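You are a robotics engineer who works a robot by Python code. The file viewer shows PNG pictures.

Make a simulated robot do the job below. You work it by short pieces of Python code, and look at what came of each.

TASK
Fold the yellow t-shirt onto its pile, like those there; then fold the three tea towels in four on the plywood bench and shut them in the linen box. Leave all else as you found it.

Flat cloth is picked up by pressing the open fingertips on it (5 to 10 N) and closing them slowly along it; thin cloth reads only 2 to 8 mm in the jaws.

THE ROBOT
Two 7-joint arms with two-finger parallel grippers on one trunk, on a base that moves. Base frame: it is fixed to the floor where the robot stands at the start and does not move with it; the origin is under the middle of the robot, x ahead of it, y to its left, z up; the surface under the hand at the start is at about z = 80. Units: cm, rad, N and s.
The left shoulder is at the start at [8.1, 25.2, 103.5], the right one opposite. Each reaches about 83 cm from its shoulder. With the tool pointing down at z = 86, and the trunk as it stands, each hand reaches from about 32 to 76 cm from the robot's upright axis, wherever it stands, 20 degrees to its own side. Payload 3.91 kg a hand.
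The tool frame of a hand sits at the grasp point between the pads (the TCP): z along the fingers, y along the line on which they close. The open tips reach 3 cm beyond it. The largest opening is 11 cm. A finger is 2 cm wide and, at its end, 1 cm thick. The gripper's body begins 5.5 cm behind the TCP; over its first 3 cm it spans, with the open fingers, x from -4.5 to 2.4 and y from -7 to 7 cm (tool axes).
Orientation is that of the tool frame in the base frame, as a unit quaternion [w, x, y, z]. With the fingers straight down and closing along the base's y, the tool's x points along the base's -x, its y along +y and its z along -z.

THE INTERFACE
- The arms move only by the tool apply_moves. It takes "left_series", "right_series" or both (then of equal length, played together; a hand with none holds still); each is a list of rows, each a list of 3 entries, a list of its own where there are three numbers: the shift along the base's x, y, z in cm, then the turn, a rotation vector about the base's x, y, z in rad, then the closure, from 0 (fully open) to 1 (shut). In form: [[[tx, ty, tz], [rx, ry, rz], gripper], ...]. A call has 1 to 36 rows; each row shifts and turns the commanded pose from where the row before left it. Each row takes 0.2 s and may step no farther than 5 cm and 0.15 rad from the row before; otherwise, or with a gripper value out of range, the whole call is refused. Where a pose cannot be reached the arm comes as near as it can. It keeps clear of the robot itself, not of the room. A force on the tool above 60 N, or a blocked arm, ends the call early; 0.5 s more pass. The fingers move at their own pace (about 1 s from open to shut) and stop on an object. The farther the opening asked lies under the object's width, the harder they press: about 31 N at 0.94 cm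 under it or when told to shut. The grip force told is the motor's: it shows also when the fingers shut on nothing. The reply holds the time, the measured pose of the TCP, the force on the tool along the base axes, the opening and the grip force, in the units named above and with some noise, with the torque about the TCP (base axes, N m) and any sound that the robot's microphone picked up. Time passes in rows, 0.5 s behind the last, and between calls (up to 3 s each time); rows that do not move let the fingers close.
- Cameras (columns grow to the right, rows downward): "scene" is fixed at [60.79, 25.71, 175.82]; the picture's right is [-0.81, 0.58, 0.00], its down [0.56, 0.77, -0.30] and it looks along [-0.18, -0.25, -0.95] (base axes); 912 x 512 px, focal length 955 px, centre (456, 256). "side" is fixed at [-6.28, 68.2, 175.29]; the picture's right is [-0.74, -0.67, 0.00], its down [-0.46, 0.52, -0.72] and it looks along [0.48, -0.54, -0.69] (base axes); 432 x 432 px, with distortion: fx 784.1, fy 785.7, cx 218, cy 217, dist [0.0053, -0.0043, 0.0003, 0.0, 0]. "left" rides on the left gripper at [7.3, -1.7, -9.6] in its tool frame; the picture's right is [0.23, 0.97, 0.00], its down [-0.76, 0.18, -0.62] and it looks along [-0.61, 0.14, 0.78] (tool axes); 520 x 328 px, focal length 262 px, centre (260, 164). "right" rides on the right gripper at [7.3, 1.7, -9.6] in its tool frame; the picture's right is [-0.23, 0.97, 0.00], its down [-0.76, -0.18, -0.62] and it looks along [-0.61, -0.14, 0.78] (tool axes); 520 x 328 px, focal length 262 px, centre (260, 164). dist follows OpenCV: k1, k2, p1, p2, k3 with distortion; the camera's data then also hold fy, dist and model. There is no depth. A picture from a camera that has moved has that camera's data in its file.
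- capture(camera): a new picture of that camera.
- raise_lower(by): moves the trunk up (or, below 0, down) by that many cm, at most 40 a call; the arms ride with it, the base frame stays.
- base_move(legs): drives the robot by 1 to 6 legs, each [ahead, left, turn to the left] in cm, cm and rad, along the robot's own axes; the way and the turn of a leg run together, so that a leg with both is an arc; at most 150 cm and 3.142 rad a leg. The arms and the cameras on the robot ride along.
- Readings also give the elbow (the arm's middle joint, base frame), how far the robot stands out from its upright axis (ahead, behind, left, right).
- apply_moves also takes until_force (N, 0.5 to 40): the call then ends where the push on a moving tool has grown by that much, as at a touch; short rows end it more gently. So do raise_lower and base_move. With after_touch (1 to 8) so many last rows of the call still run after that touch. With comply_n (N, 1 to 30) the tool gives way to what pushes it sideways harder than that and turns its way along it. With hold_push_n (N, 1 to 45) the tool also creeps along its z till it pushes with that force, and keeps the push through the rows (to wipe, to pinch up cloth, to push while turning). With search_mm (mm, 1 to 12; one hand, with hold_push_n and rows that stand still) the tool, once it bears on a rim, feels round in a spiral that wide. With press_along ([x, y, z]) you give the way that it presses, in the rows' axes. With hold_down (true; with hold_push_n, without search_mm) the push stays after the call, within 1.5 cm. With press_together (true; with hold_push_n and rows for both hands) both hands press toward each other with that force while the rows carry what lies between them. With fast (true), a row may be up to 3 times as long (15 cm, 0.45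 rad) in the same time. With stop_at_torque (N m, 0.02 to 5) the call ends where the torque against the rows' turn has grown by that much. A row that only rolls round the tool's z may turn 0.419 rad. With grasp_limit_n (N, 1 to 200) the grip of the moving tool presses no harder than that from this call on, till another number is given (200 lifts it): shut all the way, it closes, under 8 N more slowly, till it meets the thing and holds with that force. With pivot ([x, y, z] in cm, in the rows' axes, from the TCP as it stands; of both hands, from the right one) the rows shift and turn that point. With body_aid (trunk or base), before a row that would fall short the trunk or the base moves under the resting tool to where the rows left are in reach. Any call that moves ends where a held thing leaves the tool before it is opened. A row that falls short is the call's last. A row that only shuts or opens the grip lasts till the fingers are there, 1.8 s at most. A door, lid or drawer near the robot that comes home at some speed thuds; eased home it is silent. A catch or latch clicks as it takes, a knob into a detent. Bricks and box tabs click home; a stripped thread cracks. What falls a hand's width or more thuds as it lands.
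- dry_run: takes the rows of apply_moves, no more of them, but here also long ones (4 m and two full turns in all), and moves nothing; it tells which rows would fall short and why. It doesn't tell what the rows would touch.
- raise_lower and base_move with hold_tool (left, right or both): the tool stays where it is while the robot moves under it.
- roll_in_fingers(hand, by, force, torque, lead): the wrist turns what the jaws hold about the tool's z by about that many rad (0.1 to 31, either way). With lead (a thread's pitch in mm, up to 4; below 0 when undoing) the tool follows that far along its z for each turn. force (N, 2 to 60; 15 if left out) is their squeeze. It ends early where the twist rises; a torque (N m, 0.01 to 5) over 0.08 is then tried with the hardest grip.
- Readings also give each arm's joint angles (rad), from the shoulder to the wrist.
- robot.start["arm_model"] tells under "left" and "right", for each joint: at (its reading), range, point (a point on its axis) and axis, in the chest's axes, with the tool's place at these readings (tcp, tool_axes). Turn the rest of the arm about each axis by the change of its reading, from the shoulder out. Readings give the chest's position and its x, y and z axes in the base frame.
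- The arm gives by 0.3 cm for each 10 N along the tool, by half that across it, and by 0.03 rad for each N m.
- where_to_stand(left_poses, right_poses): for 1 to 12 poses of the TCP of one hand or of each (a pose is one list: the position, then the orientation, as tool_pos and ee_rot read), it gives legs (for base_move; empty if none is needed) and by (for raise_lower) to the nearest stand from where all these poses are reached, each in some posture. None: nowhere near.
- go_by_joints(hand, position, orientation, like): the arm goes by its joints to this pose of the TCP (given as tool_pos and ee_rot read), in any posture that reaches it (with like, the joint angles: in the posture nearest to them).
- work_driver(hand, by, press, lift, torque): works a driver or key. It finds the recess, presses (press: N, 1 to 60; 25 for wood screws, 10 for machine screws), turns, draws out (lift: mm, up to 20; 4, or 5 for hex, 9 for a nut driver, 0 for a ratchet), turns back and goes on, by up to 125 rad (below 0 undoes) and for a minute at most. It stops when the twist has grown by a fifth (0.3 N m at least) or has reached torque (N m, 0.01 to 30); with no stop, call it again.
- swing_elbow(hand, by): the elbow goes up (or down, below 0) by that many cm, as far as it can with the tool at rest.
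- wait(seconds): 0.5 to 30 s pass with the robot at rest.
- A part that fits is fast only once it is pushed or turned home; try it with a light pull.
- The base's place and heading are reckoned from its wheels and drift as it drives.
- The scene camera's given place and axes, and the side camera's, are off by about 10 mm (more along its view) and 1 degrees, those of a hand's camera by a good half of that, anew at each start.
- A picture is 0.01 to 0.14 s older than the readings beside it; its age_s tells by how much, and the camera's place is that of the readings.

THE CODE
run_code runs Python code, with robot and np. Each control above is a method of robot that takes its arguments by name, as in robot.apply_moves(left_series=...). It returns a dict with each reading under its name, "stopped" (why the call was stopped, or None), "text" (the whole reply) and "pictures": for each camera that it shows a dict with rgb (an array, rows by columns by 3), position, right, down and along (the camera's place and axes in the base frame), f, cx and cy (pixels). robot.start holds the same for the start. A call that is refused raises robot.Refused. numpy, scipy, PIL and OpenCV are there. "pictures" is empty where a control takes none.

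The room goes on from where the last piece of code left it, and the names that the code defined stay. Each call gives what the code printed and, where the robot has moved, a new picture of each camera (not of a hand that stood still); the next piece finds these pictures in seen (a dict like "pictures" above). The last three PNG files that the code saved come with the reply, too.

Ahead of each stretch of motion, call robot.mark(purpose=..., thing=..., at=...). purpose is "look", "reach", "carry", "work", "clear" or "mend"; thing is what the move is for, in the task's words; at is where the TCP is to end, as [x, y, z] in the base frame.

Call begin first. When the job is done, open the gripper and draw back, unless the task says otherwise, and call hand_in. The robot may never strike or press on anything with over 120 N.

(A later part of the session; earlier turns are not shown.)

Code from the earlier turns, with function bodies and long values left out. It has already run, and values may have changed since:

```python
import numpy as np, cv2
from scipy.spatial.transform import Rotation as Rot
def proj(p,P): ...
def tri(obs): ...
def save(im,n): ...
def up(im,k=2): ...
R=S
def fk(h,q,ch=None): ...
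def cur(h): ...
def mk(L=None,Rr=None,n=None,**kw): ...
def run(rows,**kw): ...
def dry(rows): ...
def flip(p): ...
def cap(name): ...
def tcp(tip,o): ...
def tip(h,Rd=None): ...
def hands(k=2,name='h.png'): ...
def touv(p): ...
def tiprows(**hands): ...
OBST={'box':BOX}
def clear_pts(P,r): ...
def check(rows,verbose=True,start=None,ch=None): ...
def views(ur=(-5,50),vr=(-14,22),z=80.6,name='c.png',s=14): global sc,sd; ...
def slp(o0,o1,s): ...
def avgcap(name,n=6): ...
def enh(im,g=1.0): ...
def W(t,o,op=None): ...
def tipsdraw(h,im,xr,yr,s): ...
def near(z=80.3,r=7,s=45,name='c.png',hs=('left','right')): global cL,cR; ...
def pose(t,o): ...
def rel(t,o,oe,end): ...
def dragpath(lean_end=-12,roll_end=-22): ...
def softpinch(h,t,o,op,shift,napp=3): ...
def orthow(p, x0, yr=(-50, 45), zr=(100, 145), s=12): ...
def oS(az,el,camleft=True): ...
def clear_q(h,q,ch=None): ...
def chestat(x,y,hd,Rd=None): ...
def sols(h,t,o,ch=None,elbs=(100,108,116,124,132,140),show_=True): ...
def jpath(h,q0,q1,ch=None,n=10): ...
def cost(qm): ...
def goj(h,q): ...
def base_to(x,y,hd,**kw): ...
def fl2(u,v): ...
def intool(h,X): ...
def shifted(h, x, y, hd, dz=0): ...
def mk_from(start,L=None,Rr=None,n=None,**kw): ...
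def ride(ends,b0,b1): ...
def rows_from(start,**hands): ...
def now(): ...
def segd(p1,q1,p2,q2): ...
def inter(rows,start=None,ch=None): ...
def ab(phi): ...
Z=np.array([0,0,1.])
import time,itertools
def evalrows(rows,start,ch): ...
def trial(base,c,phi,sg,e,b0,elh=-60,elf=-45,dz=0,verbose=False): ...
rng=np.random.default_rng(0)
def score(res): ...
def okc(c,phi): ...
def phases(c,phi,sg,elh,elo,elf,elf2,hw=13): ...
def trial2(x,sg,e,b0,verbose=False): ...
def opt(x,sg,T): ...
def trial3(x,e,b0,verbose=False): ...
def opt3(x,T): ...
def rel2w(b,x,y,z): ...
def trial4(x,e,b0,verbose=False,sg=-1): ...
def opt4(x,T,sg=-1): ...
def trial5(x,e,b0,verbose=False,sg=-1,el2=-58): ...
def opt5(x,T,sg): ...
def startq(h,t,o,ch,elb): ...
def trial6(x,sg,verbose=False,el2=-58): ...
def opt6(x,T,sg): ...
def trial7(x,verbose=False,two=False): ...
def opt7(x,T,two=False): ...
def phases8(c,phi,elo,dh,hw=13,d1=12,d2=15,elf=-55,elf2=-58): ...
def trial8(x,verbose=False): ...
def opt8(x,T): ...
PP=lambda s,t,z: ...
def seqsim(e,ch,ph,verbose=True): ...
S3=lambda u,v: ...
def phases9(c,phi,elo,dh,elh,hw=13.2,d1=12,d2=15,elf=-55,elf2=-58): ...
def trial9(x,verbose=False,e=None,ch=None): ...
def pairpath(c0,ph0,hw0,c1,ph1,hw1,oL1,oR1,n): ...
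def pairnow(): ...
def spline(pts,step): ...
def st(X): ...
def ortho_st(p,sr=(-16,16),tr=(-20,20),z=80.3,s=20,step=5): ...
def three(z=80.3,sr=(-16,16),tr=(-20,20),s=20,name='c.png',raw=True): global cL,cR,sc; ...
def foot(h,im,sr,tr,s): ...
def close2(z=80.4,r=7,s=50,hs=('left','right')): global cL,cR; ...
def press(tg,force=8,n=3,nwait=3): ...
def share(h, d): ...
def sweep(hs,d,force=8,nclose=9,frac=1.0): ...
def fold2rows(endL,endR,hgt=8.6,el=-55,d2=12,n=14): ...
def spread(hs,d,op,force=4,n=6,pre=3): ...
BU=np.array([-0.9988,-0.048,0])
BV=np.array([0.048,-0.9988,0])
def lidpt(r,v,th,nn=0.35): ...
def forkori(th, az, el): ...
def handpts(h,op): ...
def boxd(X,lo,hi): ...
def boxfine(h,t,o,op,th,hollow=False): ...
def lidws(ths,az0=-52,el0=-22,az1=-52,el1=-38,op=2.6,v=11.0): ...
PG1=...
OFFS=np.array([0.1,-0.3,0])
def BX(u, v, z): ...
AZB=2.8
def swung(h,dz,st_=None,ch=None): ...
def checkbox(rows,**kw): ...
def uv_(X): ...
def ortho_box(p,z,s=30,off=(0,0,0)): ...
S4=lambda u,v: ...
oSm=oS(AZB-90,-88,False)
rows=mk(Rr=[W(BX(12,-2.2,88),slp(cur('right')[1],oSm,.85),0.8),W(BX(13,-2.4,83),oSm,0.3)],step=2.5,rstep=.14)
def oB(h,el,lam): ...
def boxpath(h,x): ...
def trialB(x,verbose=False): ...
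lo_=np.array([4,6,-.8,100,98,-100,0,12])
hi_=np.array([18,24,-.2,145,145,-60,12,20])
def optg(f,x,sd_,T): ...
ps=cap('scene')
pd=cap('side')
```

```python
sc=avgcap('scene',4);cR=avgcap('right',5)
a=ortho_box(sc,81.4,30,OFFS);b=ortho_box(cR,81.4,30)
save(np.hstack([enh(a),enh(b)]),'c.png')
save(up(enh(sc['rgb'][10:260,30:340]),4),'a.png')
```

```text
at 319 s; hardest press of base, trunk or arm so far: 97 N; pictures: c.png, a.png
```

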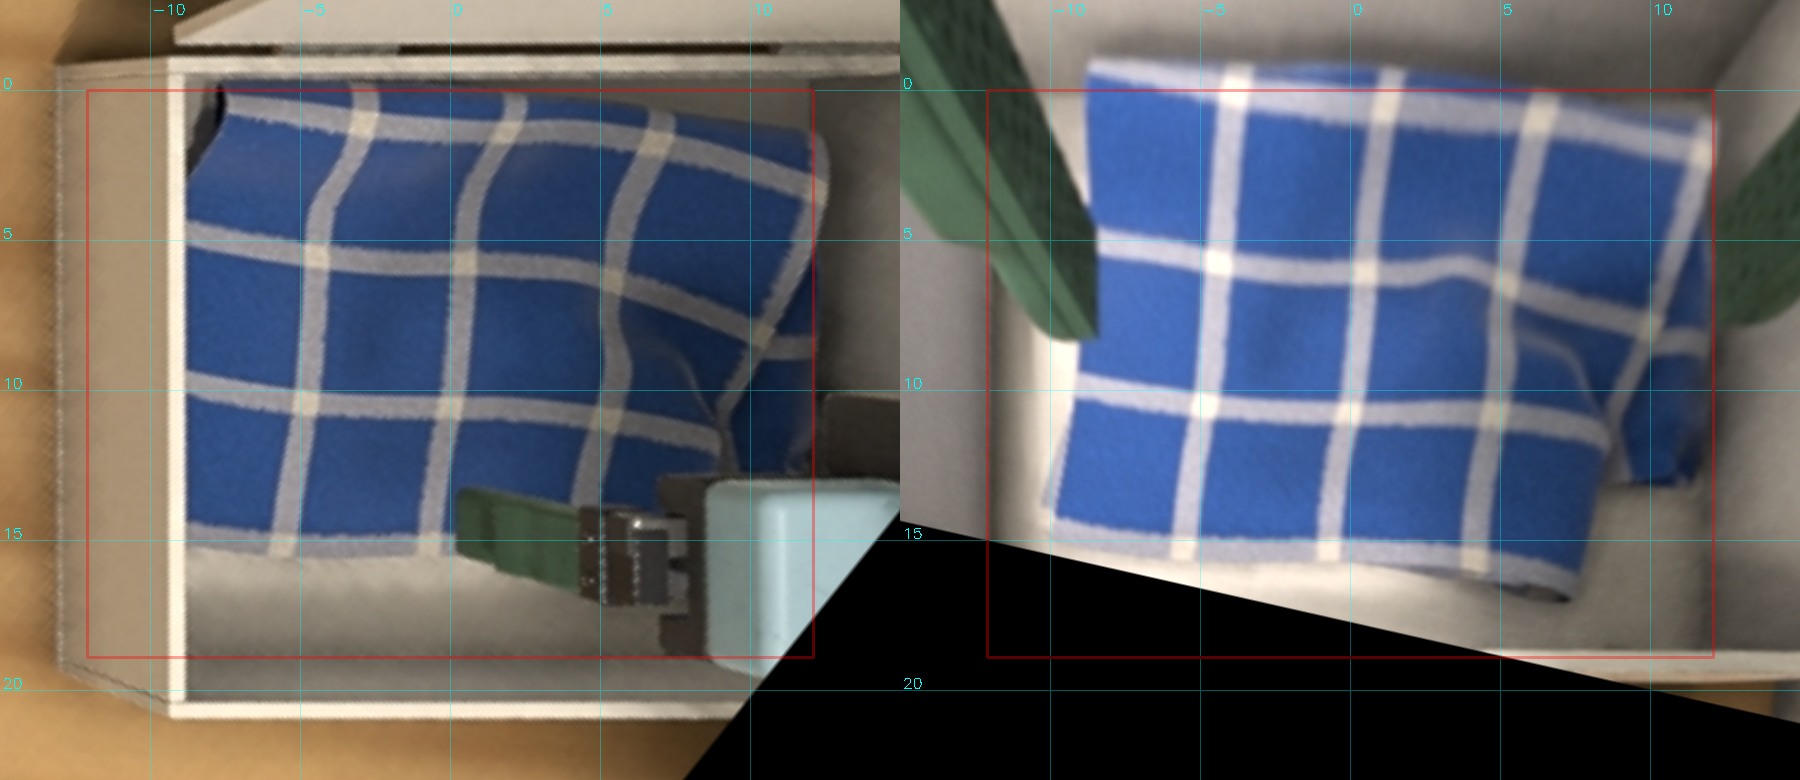

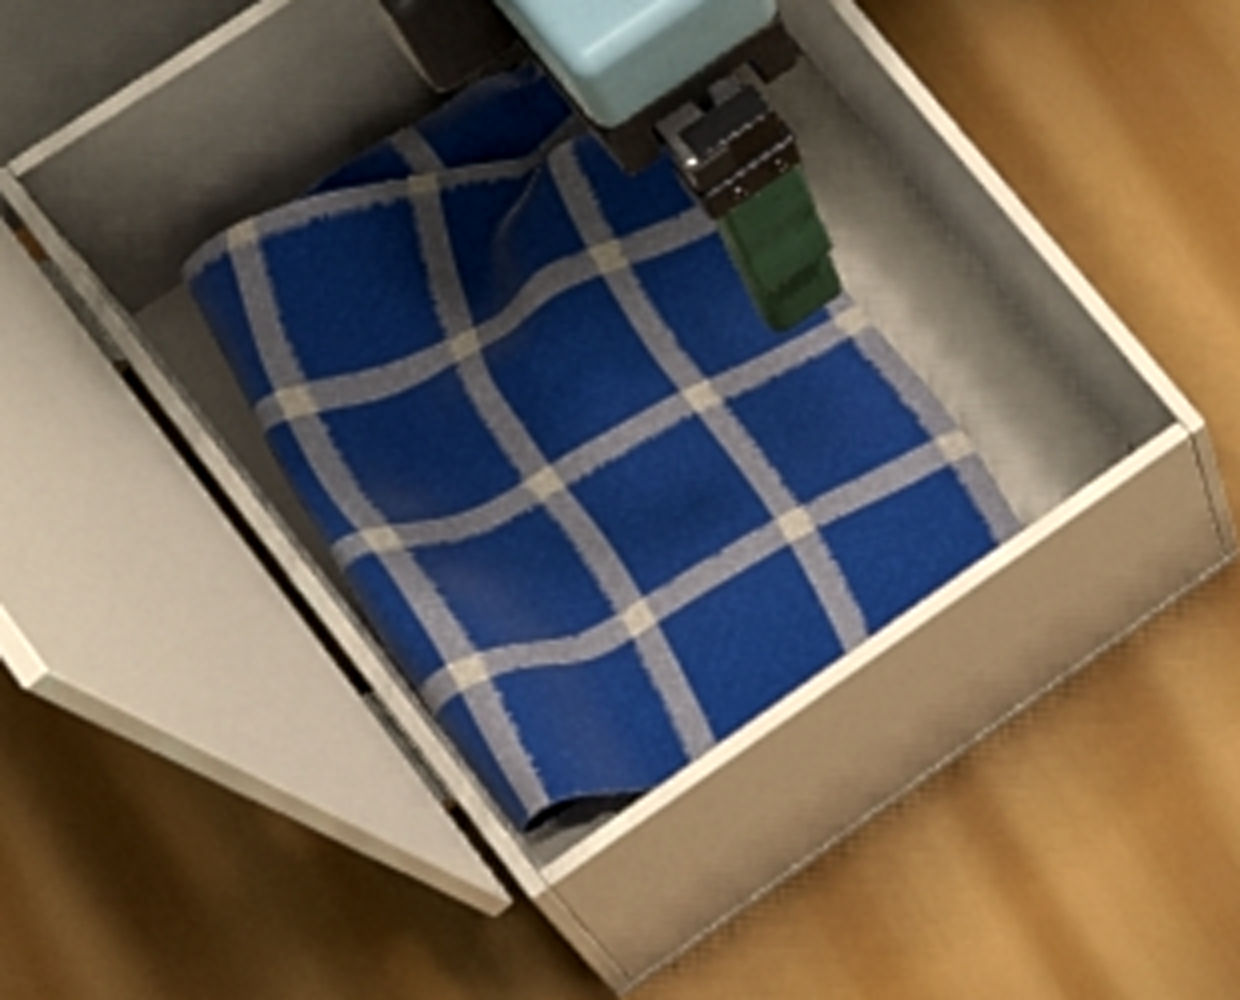

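```python
cL=avgcap('left',5);sd=avgcap('side',5)
print(tip('left'),tip('right'),R['robot x, y, heading'],R['right_joint angles'],R['left_joint angles'])
print(cL['position'],PG1['position'])
def crop(p,c,r=30,k=10,flp=False,pts=()):
    u0,v0=int(round(c[0]))-r,int(round(c[1]))-r
    im=cv2.copyMakeBorder(np.ascontiguousarray(p['rgb']),200,200,200,200,cv2.BORDER_CONSTANT)[v0+200:v0+200+2*r,u0+200:u0+200+2*r]
    im=cv2.resize(np.ascontiguousarray(im),None,fx=k,fy=k,interpolation=cv2.INTER_CUBIC)
    for u in range(u0,u0+2*r):
        if u%10==0: x=int((u-u0+.5)*k);cv2.line(im,(x,0),(x,10),(255,255,0),1);cv2.putText(im,str(u),(x-14,24),0,0.45,(255,255,0),1)
    for v in range(v0,v0+2*r):
        if v%10==0: y=int((v-v0+.5)*k);cv2.line(im,(0,y),(10,y),(255,255,0),1);cv2.putText(im,str(v),(12,y+4),0,0.45,(255,255,0),1)
    for P in pts:
        q=proj(p,P)[0];cv2.drawMarker(im,(int((q[0]-u0+.5)*k),int((q[1]-v0+.5)*k)),(255,0,255),cv2.MARKER_CROSS,14,1)
    return im,(u0,v0)
GLc=np.array([79.6,25,111]);GRc=np.array([78.5,-1.4,111.05])
ims=[]
for p,X in((cL,GLc),(PG1,GLc),(sd,GRc)):
    im,o=crop(p,proj(p,X)[0],pts=[X]);ims.append(im);print(o,proj(p,X)[0])
save(np.hstack(ims),'c.png');print(proj(sd,GLc))
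```

```text
[ 68.45  27.22 106.  ] [ 53.02 -29.84  93.2 ] [11.35, 22.87, -0.35] [1.395, 0.709, -1.187, 1.182, 1.223, -1.588, 0.023] [1.393, 0.744, -1.974, 2.002, -0.833, -1.772, 0.396]
[ 58.31  36.34 100.7 ] [ 62.82  34.62 100.72]
(239, 42) [269.21  71.73]
(261, 52) [291.13  82.35]
(89, 5) [119.2  34.6]
(array([-25.55, 107.64]), np.float64(109.40269236059183))
at 319 s; hardest press of base, trunk or arm so far: 97 N; pictures: c.png
```

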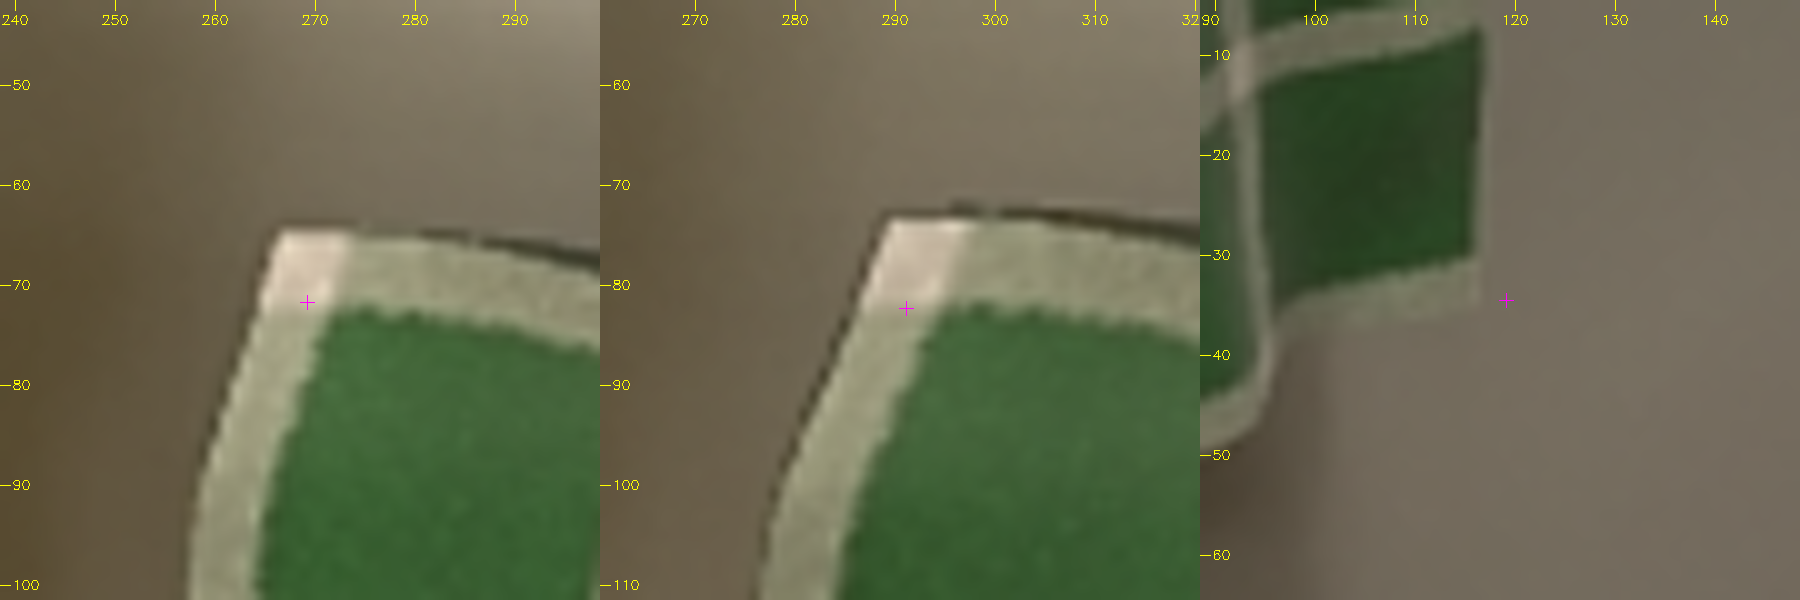

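```python
oL1=[(cL,266.4,64.5),(PG1,289.4,73.3)]
print(tri(oL1))
sc=avgcap('scene',5)
im,o=crop(sc,proj(sc,GRc)[0],pts=[GRc]);im2,o2=crop(sd,(15,170),pts=[tip('left')+cur('left')[1].apply([0,-2.8,0]),tip('left')+cur('left')[1].apply([0,2.8,0])])
save(np.hstack([enh(im),im2]),'c.png');print(o,o2)
print(cur('left')[1].as_matrix().round(2),oS(-8,30,False).as_matrix().round(2))
```

```text
(array([ 79.19,  25.92, 110.32]), [0.04, 0.04])
(-11, 362) (-15, 140)
[[ 0.14 -0.31  0.94]
 [ 0.99  0.04 -0.14]
 [ 0.    0.95  0.31]] [[-0.14  0.5   0.86]
 [-0.99 -0.07 -0.12]
 [-0.   -0.87  0.5 ]]
at 319 s; hardest press of base, trunk or arm so far: 97 N; pictures: c.png
```

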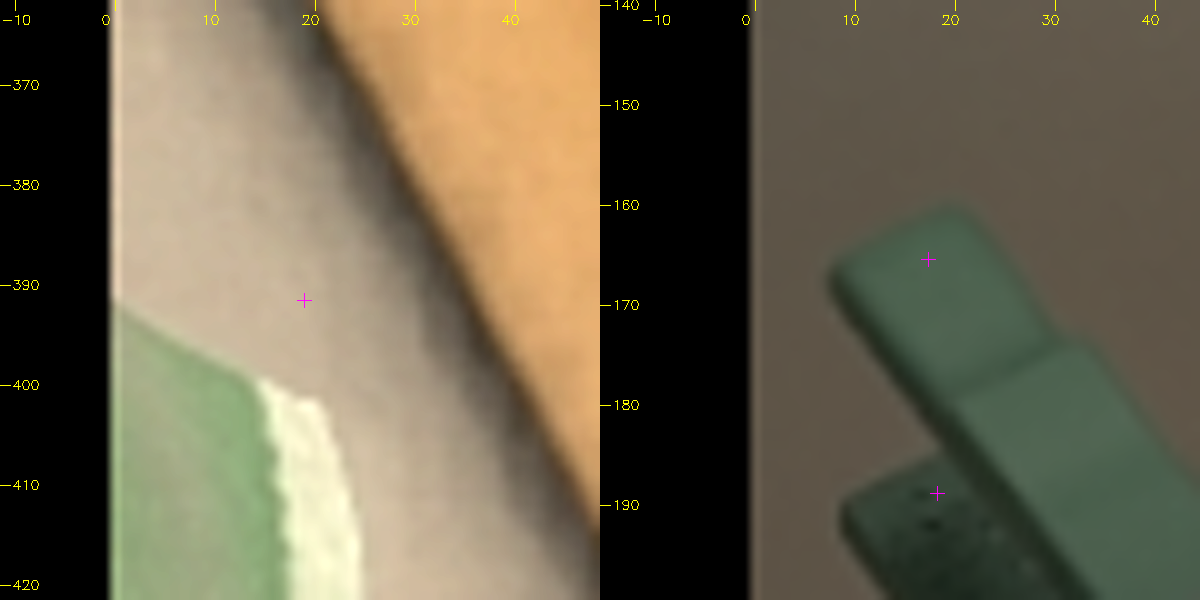

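```python
X,e=tri([(sc,20.7,401.7),(sd,116.3,34.7)]);print(X,e,X+OFFS)
GRc=np.array([78.4,-1.2,111.0]);GLc=np.array([79.2,25.9,110.3])
def railtip(C,o,h,depth=1.55,up=0.5,op=4.5,xo=1.35):
    sg=-1 if h=='left' else 1
    return C-o.apply([xo,sg*(op/2-up),-depth])
for azR in(5,15,25):
  for el in(28,):
    oR=oS(azR,el,False);oL=oS(-8,28)
    tR=railtip(GRc,oR,'right');tL=railtip(GLc,oL,'left')
    zR=oR.as_matrix()[:,2];zL=oL.as_matrix()[:,2]
    mid=slp(cur('right')[1],oR,0.45)
    rows=mk(L=[W(tL-5*zL,oL,4.5)],Rr=[W([59,-18,99.5],mid,7),W(tR-5*zR,oR,4.5)],step=4,rstep=0.135)
    print(azR,tR,tL);check(rows);dry(rows)
```

```text
[ 78.61  -0.75 111.24] [0.13, 0.13] [ 78.71  -1.05 111.24]
5 [ 78.83   0.19 113.27] [ 79.55  24.49 112.57]
left clear {} elbow end [ 52.6   54.46 115.1 ] zmin 113.8 maxerr 0.0 q [ 1.46  0.67 -1.93  1.74 -0.87 -1.66  0.5 ]
right clear {'Rwall': (5.7, 'elb'), 'lid': (5.8, 'cam')} elbow end [ 30.74 -17.56 111.29] zmin 110.4 maxerr 0.0 q [ 1.36  0.28 -1.67  1.23 -1.26 -0.99  0.9 ]
21 rows: every row is in reach
15 [ 78.58   0.25 113.27] [ 79.55  24.49 112.57]
left clear {} elbow end [ 52.6   54.46 115.1 ] zmin 113.8 maxerr 0.0 q [ 1.46  0.67 -1.93  1.74 -0.87 -1.66  0.5 ]
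right clear {'Rwall': (5.3, 'elb'), 'lid': (3.1, 'cam')} elbow end [ 29.   -18.8  109.65] zmin 108.2 maxerr 0.0 q [ 1.29  0.34 -1.52  1.19 -1.61 -0.8   1.18]
21 rows: every row is in reach
25 [ 78.33   0.25 113.27] [ 79.55  24.49 112.57]
left clear {} elbow end [ 52.6   54.46 115.1 ] zmin 113.8 maxerr 0.0 q [ 1.46  0.67 -1.93  1.74 -0.87 -1.66  0.5 ]
right clear {'Rwall': (4.9, 'elb'), 'lid': (0.8, 'cam')} elbow end [ 28.48 -18.98 109.02] zmin 104.9 maxerr 0.0 q [ 1.25  0.35 -1.41  1.09 -2.03 -0.73  1.61]
22 rows: every row is in reach
at 319 s; hardest press of base, trunk or arm so far: 97 N; pictures: scene, side
```

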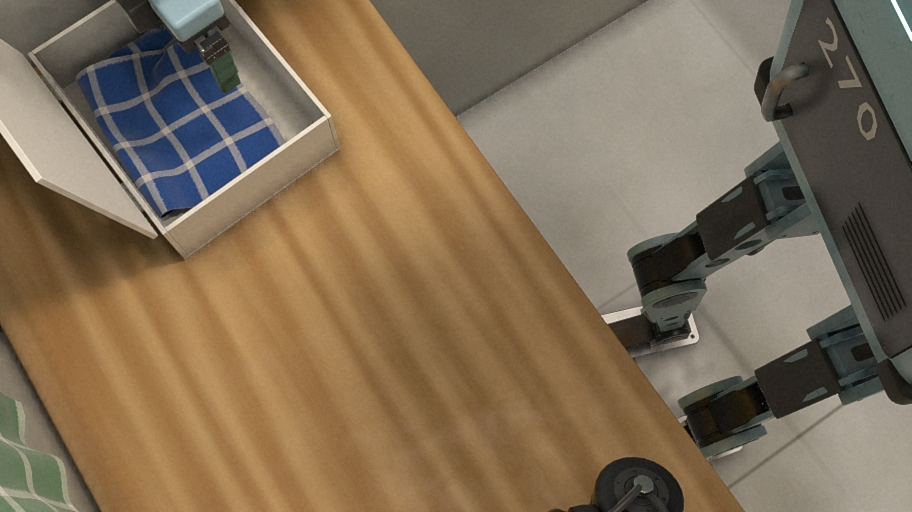

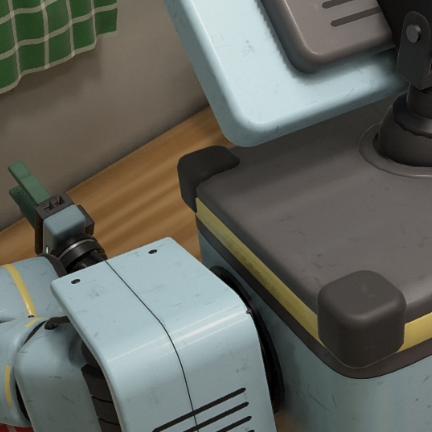

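```python
GRc=np.array([78.55,-1.1,111.1])
oR=oS(-12,28,False);oL=oS(-8,28)
tR=railtip(GRc,oR,'right');tL=railtip(GLc,oL,'left')
zR=oR.as_matrix()[:,2];zL=oL.as_matrix()[:,2]
mid=slp(cur('right')[1],oR,0.45)
rows=mk(L=[W(tL-4.5*zL,oL,4.5)],Rr=[W([59,-17,100],mid,7),W(tR-4.5*zR,oR,4.5)],step=4,rstep=0.135)
w=check(rows);inter(rows)
if dry(rows) and w>1.5:
    cL0=cL
    robot.mark(purpose='reach',thing='green tea towel',at=[float(v) for v in tcp(tR,oR)])
    r=run(rows);print(r['stopped'],tip('left'),tip('right'))
    cL=avgcap('left',5);cR=avgcap('right',5);sd=avgcap('side',5);sc=avgcap('scene',4)
    save(np.vstack([up(enh(flip(cL)),2),up(enh(flip(cR)),2)]),'h.png')
    ims=[crop(p,proj(p,X)[0],r=40,k=7,pts=[X])[0] for p,X in((cL,GLc),(cR,GRc),(sd,GRc))]
    save(np.hstack(ims),'c.png')
```

```text
left clear {} elbow end [ 52.66  54.4  115.25] zmin 113.8 maxerr 0.0 q [ 1.47  0.66 -1.93  1.73 -0.86 -1.65  0.5 ]
right clear {} elbow end [ 34.63 -12.17 114.39] zmin 113.6 maxerr 0.0 q [ 1.49  0.09 -1.91  1.13 -0.82 -1.33  0.68]
arm-arm: fore-fore 22.8 fore-hand 22.6 hand-hand 22.6
20 rows: every row is in reach
None [ 75.59  25.   110.47] [ 75.5    1.07 111.3 ]
at 324 s; hardest press of base, trunk or arm so far: 97 N; pictures: scene, right, left, side, h.png, c.png
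```

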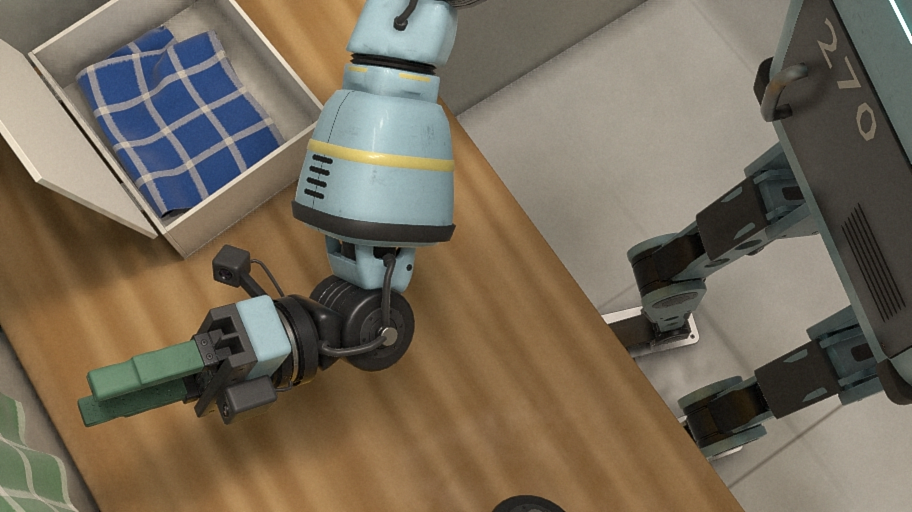

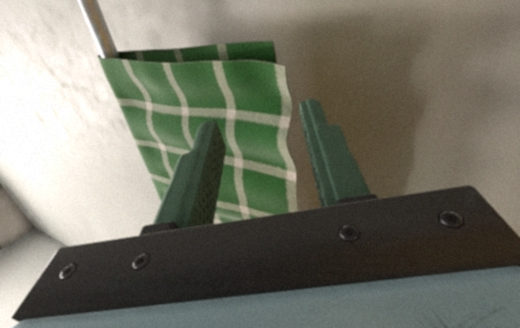

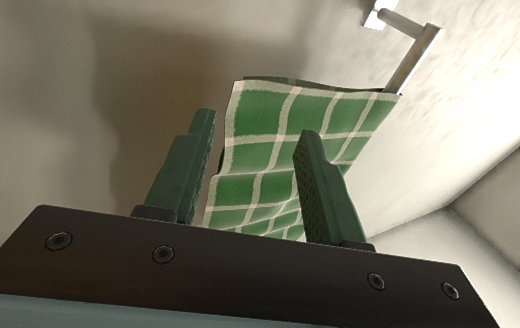

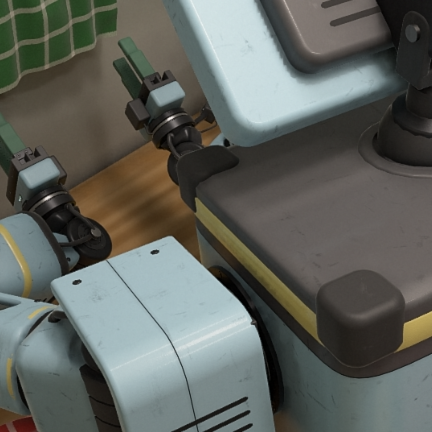

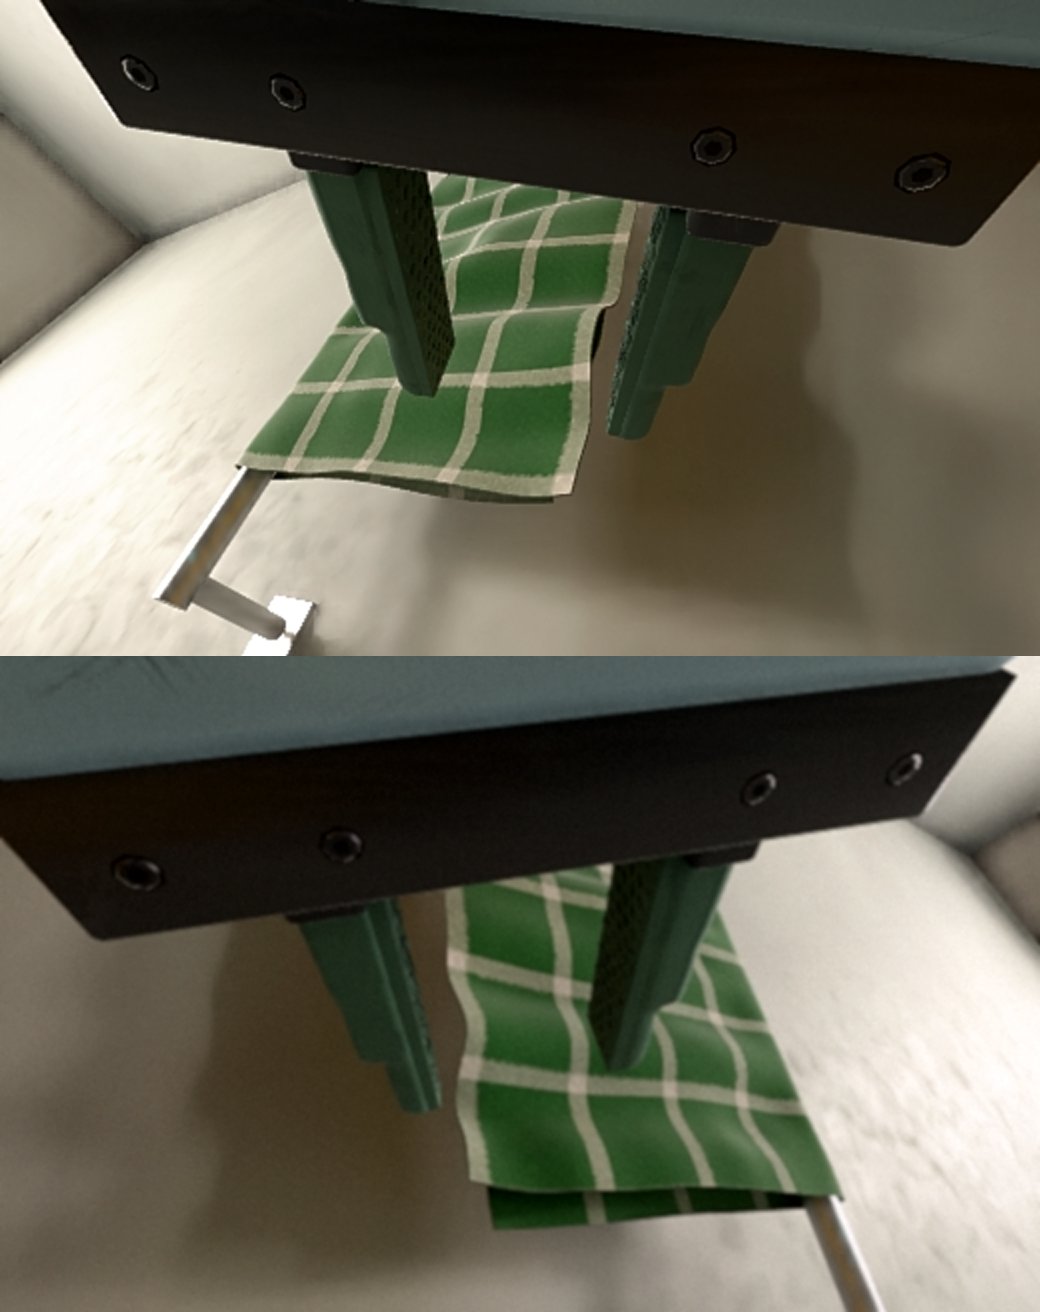

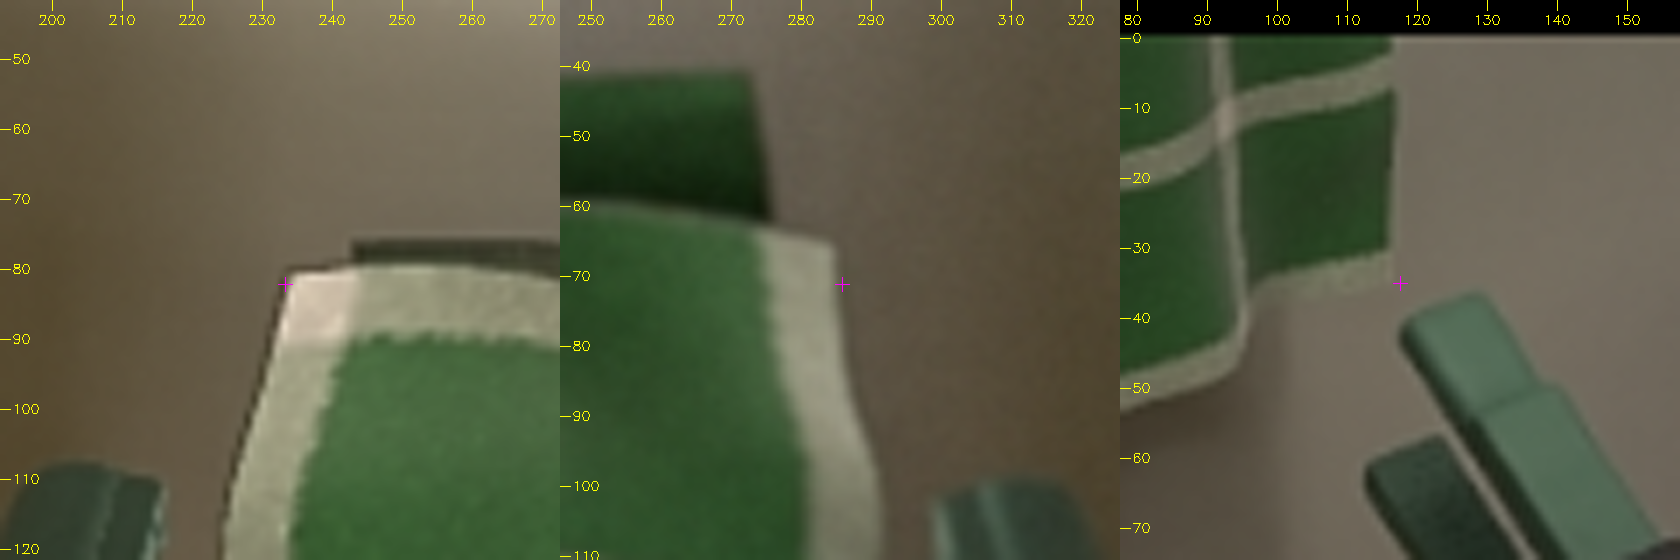

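```python
o=cur('right')[1];t=tip('right');op=R['right_opening'];print(op,R['left_opening'])
fp=[t+o.apply([x,y,0]) for x in(-1,1) for y in(-op/2-1,-op/2,op/2,op/2+1)]
ims=[crop(p,proj(p,t)[0],r=45,k=9,pts=fp)[0] for p in(sc,sd)]
save(np.hstack(ims),'c.png')
XL,e=tri([(cL,233.8,80.6),(cL0,266.4,64.5),(PG1,289.4,73.3)]);print(XL,e)
print(tri([(cL,233.8,80.6),(cL0,266.4,64.5)]))
print(tri([(cL,243,75.8),(PG1,295.3,71.8)]))
XR,e=tri([(cR,284.7,65.5),(sc,20.7,401.7),(sd,116.3,34.7)]);print(XR,e)
```

```text
4.53 4.65
[ 79.6   25.72 110.53] [0.03, 0.06, 0.03]
(array([ 79.95,  25.52, 110.69]), [0.04, 0.04])
(array([ 82.27,  24.53, 112.65]), [0.01, 0.01])
[ 78.75  -1.05 111.1 ] [0.37, 0.34, 0.03]
at 324 s; hardest press of base, trunk or arm so far: 97 N; pictures: c.png
```

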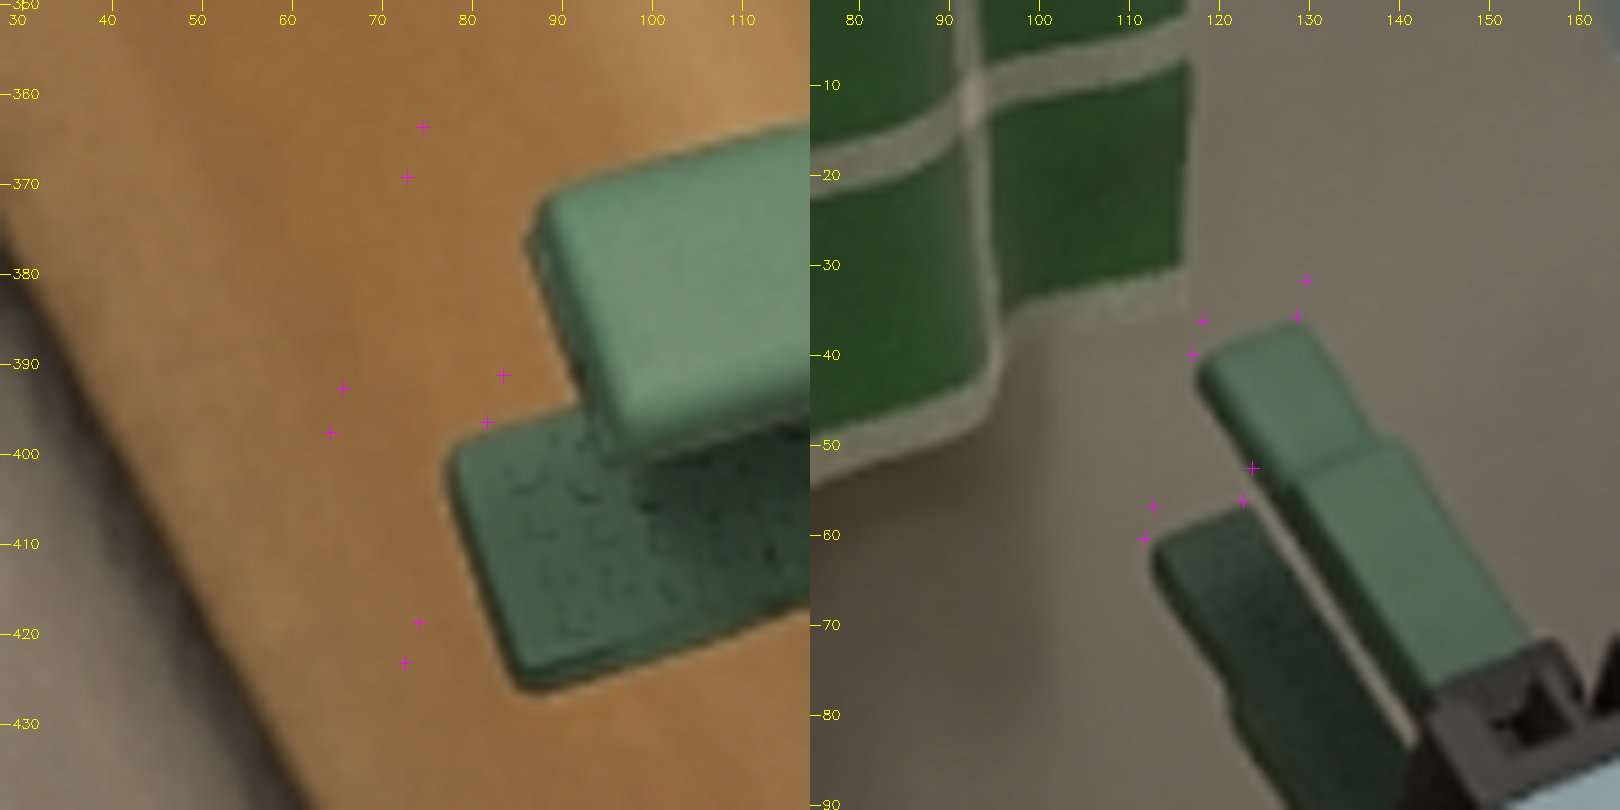

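```python
XR,e=tri([(cR,284.7,65.5),(sc,8,395.3),(sd,116.3,30.7)]);print(XR,e,intool('right',XR))
print(tri([(cR,284.7,65.5),(sc,8,395.3)]),tri([(cR,284.7,65.5),(sd,116.3,30.7)]))
# next stripe crossing on the lower hem (4.6 cm in)
ims=[crop(p,proj(p,XR+[0.5,3,0])[0],r=45,k=7,pts=[XR])[0] for p in(cR,sc,sd)]
save(np.hstack(ims),'c.png')
ims=[crop(p,proj(p,XL+[0,-3,0])[0],r=45,k=7,pts=[XL])[0] for p in(cL,cL0,PG1)]
save(np.hstack(ims),'a.png')
```

```text
[ 79.12  -1.39 111.47] [0.07, 0.04, 0.03] [1.68 1.75 3.65]
(array([ 79.11,  -1.39, 111.44]), [0.06, 0.06]) (array([ 79.13,  -1.37, 111.47]), [0.05, 0.05])
at 324 s; hardest press of base, trunk or arm so far: 97 N; pictures: c.png, a.png
```

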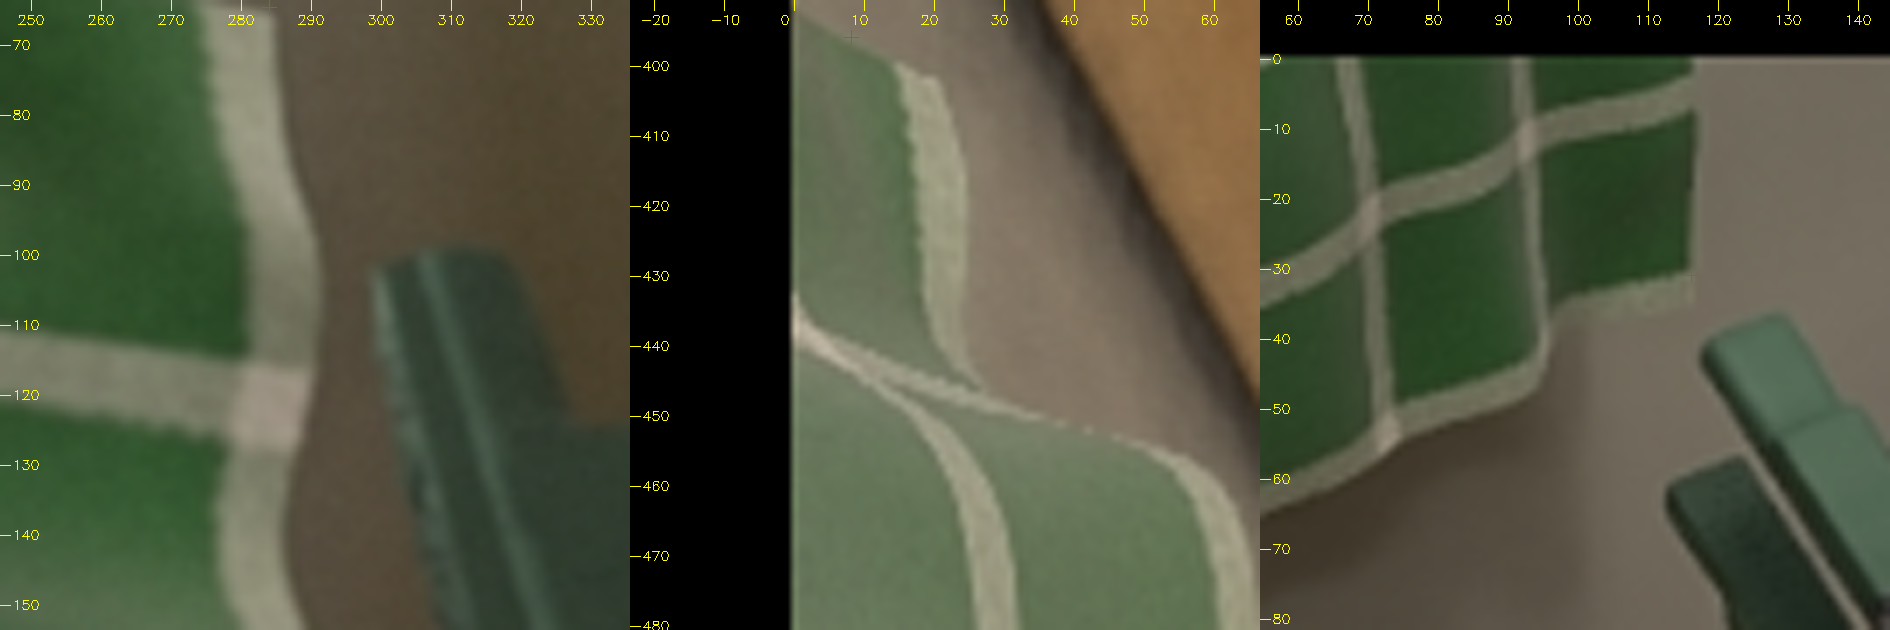

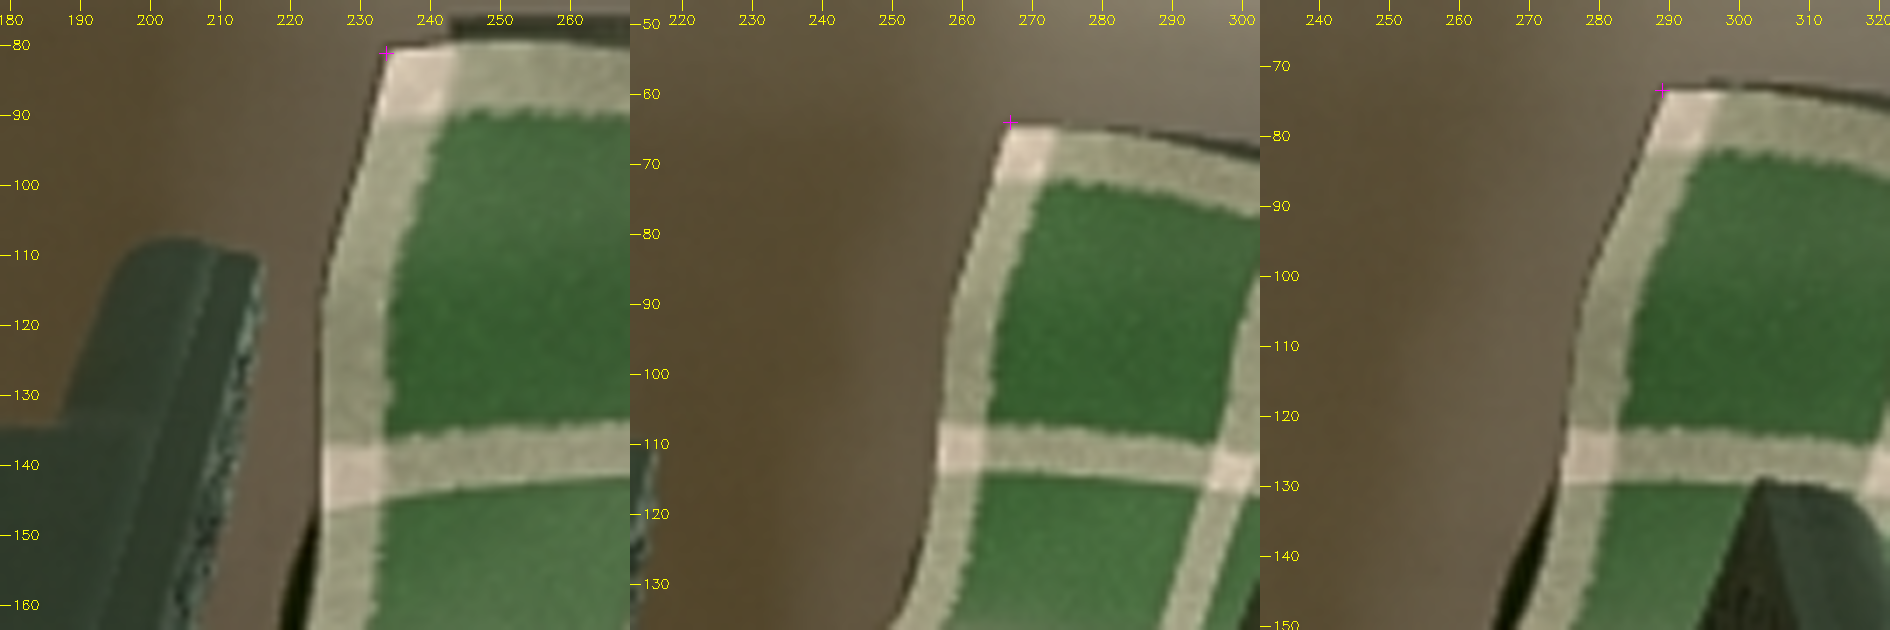

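```python
print(tri([(cL,224.6,138),(cL0,256.7,107),(PG1,275.7,121.7)]))
XL=np.array([79.72,25.65,110.6])
OBST.pop('green',None)
oR=oS(-15,30,False);oL=oS(-6,30)
tR=railtip(XR,oR,'right',depth=1.6,xo=1.45);tL=railtip(XL,oL,'left',depth=1.6,xo=1.35)
dn=lambda o,h: o.apply([0,-0.7 if h=='left' else 0.7,0])
rows={**softpinch('left',tL,oL,4.5,dn(oL,'left'),napp=4),**softpinch('right',tR,oR,4.5,dn(oR,'right'),napp=4)}
print(tL,tR,dn(oL,'left'),dn(oR,'right'))
w=check(rows)
if dry(rows):
    robot.mark(purpose='reach',thing='green tea towel',at=[float(v) for v in tcp(tR,oR)])
    r=run(rows);print(r['stopped'],tip('left'),tip('right'),R['left_opening'],R['right_opening'])
    cL=avgcap('left',4);cR=avgcap('right',4)
    save(np.vstack([up(enh(flip(cL)),2),up(enh(flip(cR)),2)]),'h.png')
```

```text
(array([ 79.21,  21.26, 110.74]), [0.02, 0.08, 0.06])
[ 80.09  24.25 112.92] [ 79.99  -0.12 113.78] [ 0.35 -0.04 -0.61] [ 0.34 -0.09 -0.61]
left clear {} elbow end [ 53.35  52.19 115.85] zmin 115.6 maxerr 0.0 q [ 1.5   0.6  -1.89  1.54 -0.83 -1.57  0.55]
right clear {} elbow end [ 36.12  -6.79 114.59] zmin 114.6 maxerr 0.0 q [ 1.49 -0.08 -1.92  0.75 -0.81 -1.21  0.81]
11 rows: every row is in reach
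None [ 80.4   24.25 112.32] [ 80.35  -0.35 113.11] 0.19 0.19
at 326 s; hardest press of base, trunk or arm so far: 97 N; pictures: scene, right, left, side, h.png
```

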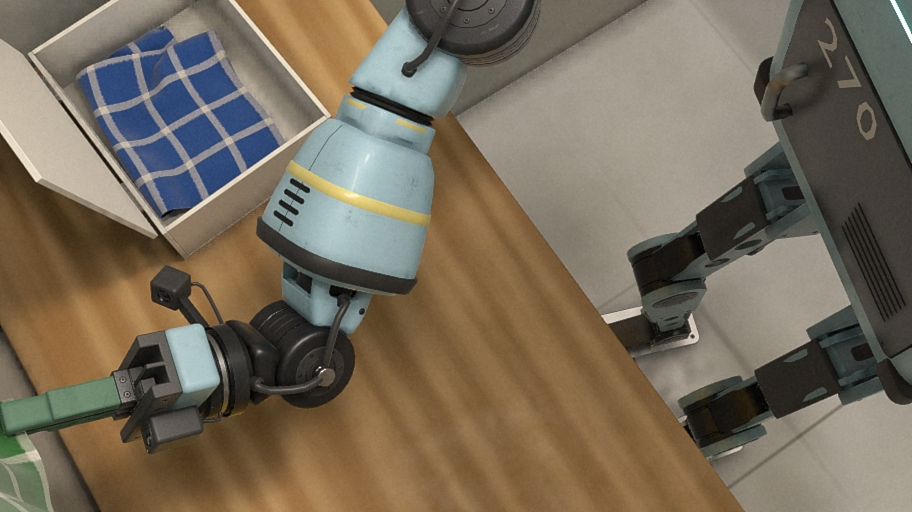

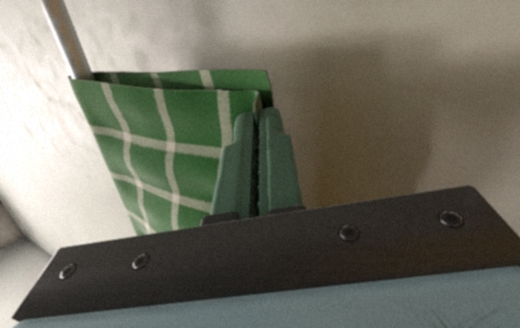

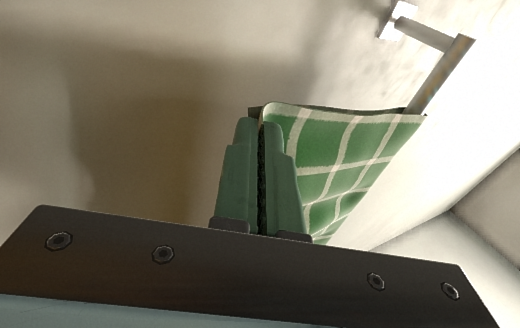

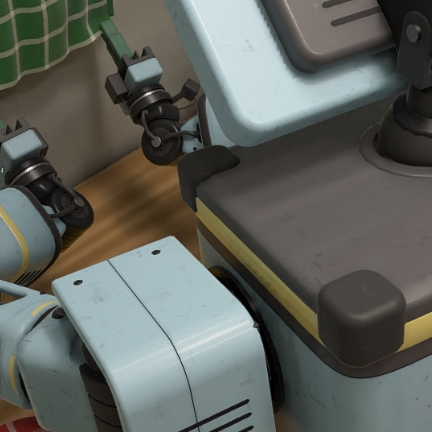

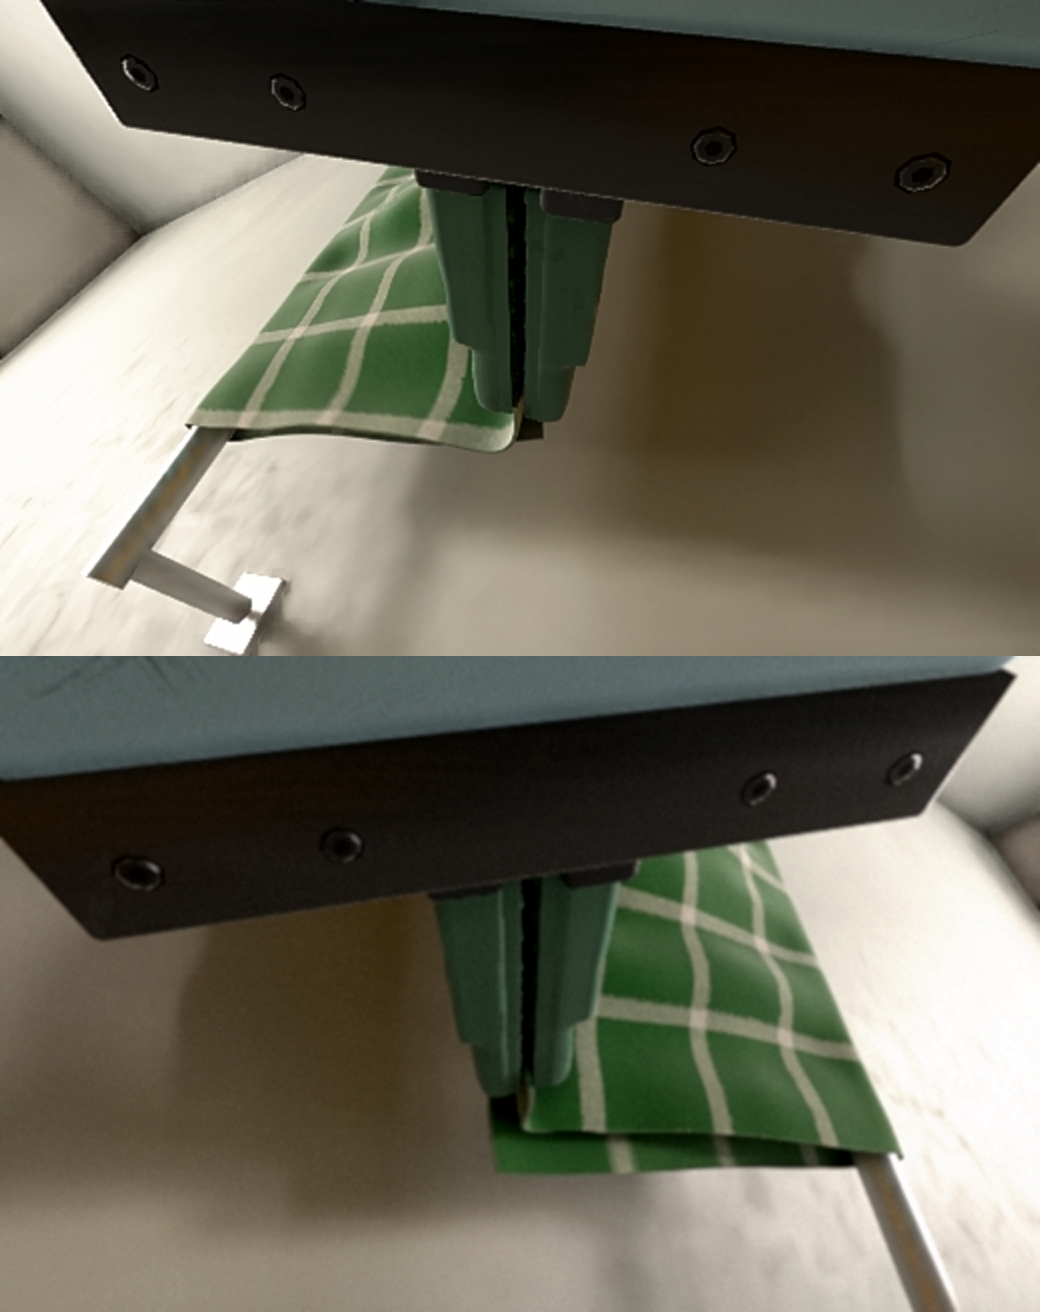

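```python
cL=avgcap('left',8);cR=avgcap('right',8)
save(np.hstack([up(enh(flip(cL)[160:250,215:305]),9),up(enh(flip(cR)[170:260,220:310]),9)]),'h.png')
print(R['left_grasp_force'],R['right_grasp_force'],R['left_force'],R['right_force'])
```

```text
30.9 6.3 [0.6, 0.1, 0.3] [-0.1, -0.8, -0.6]
at 327 s; hardest press of base, trunk or arm so far: 97 N; pictures: h.png
```

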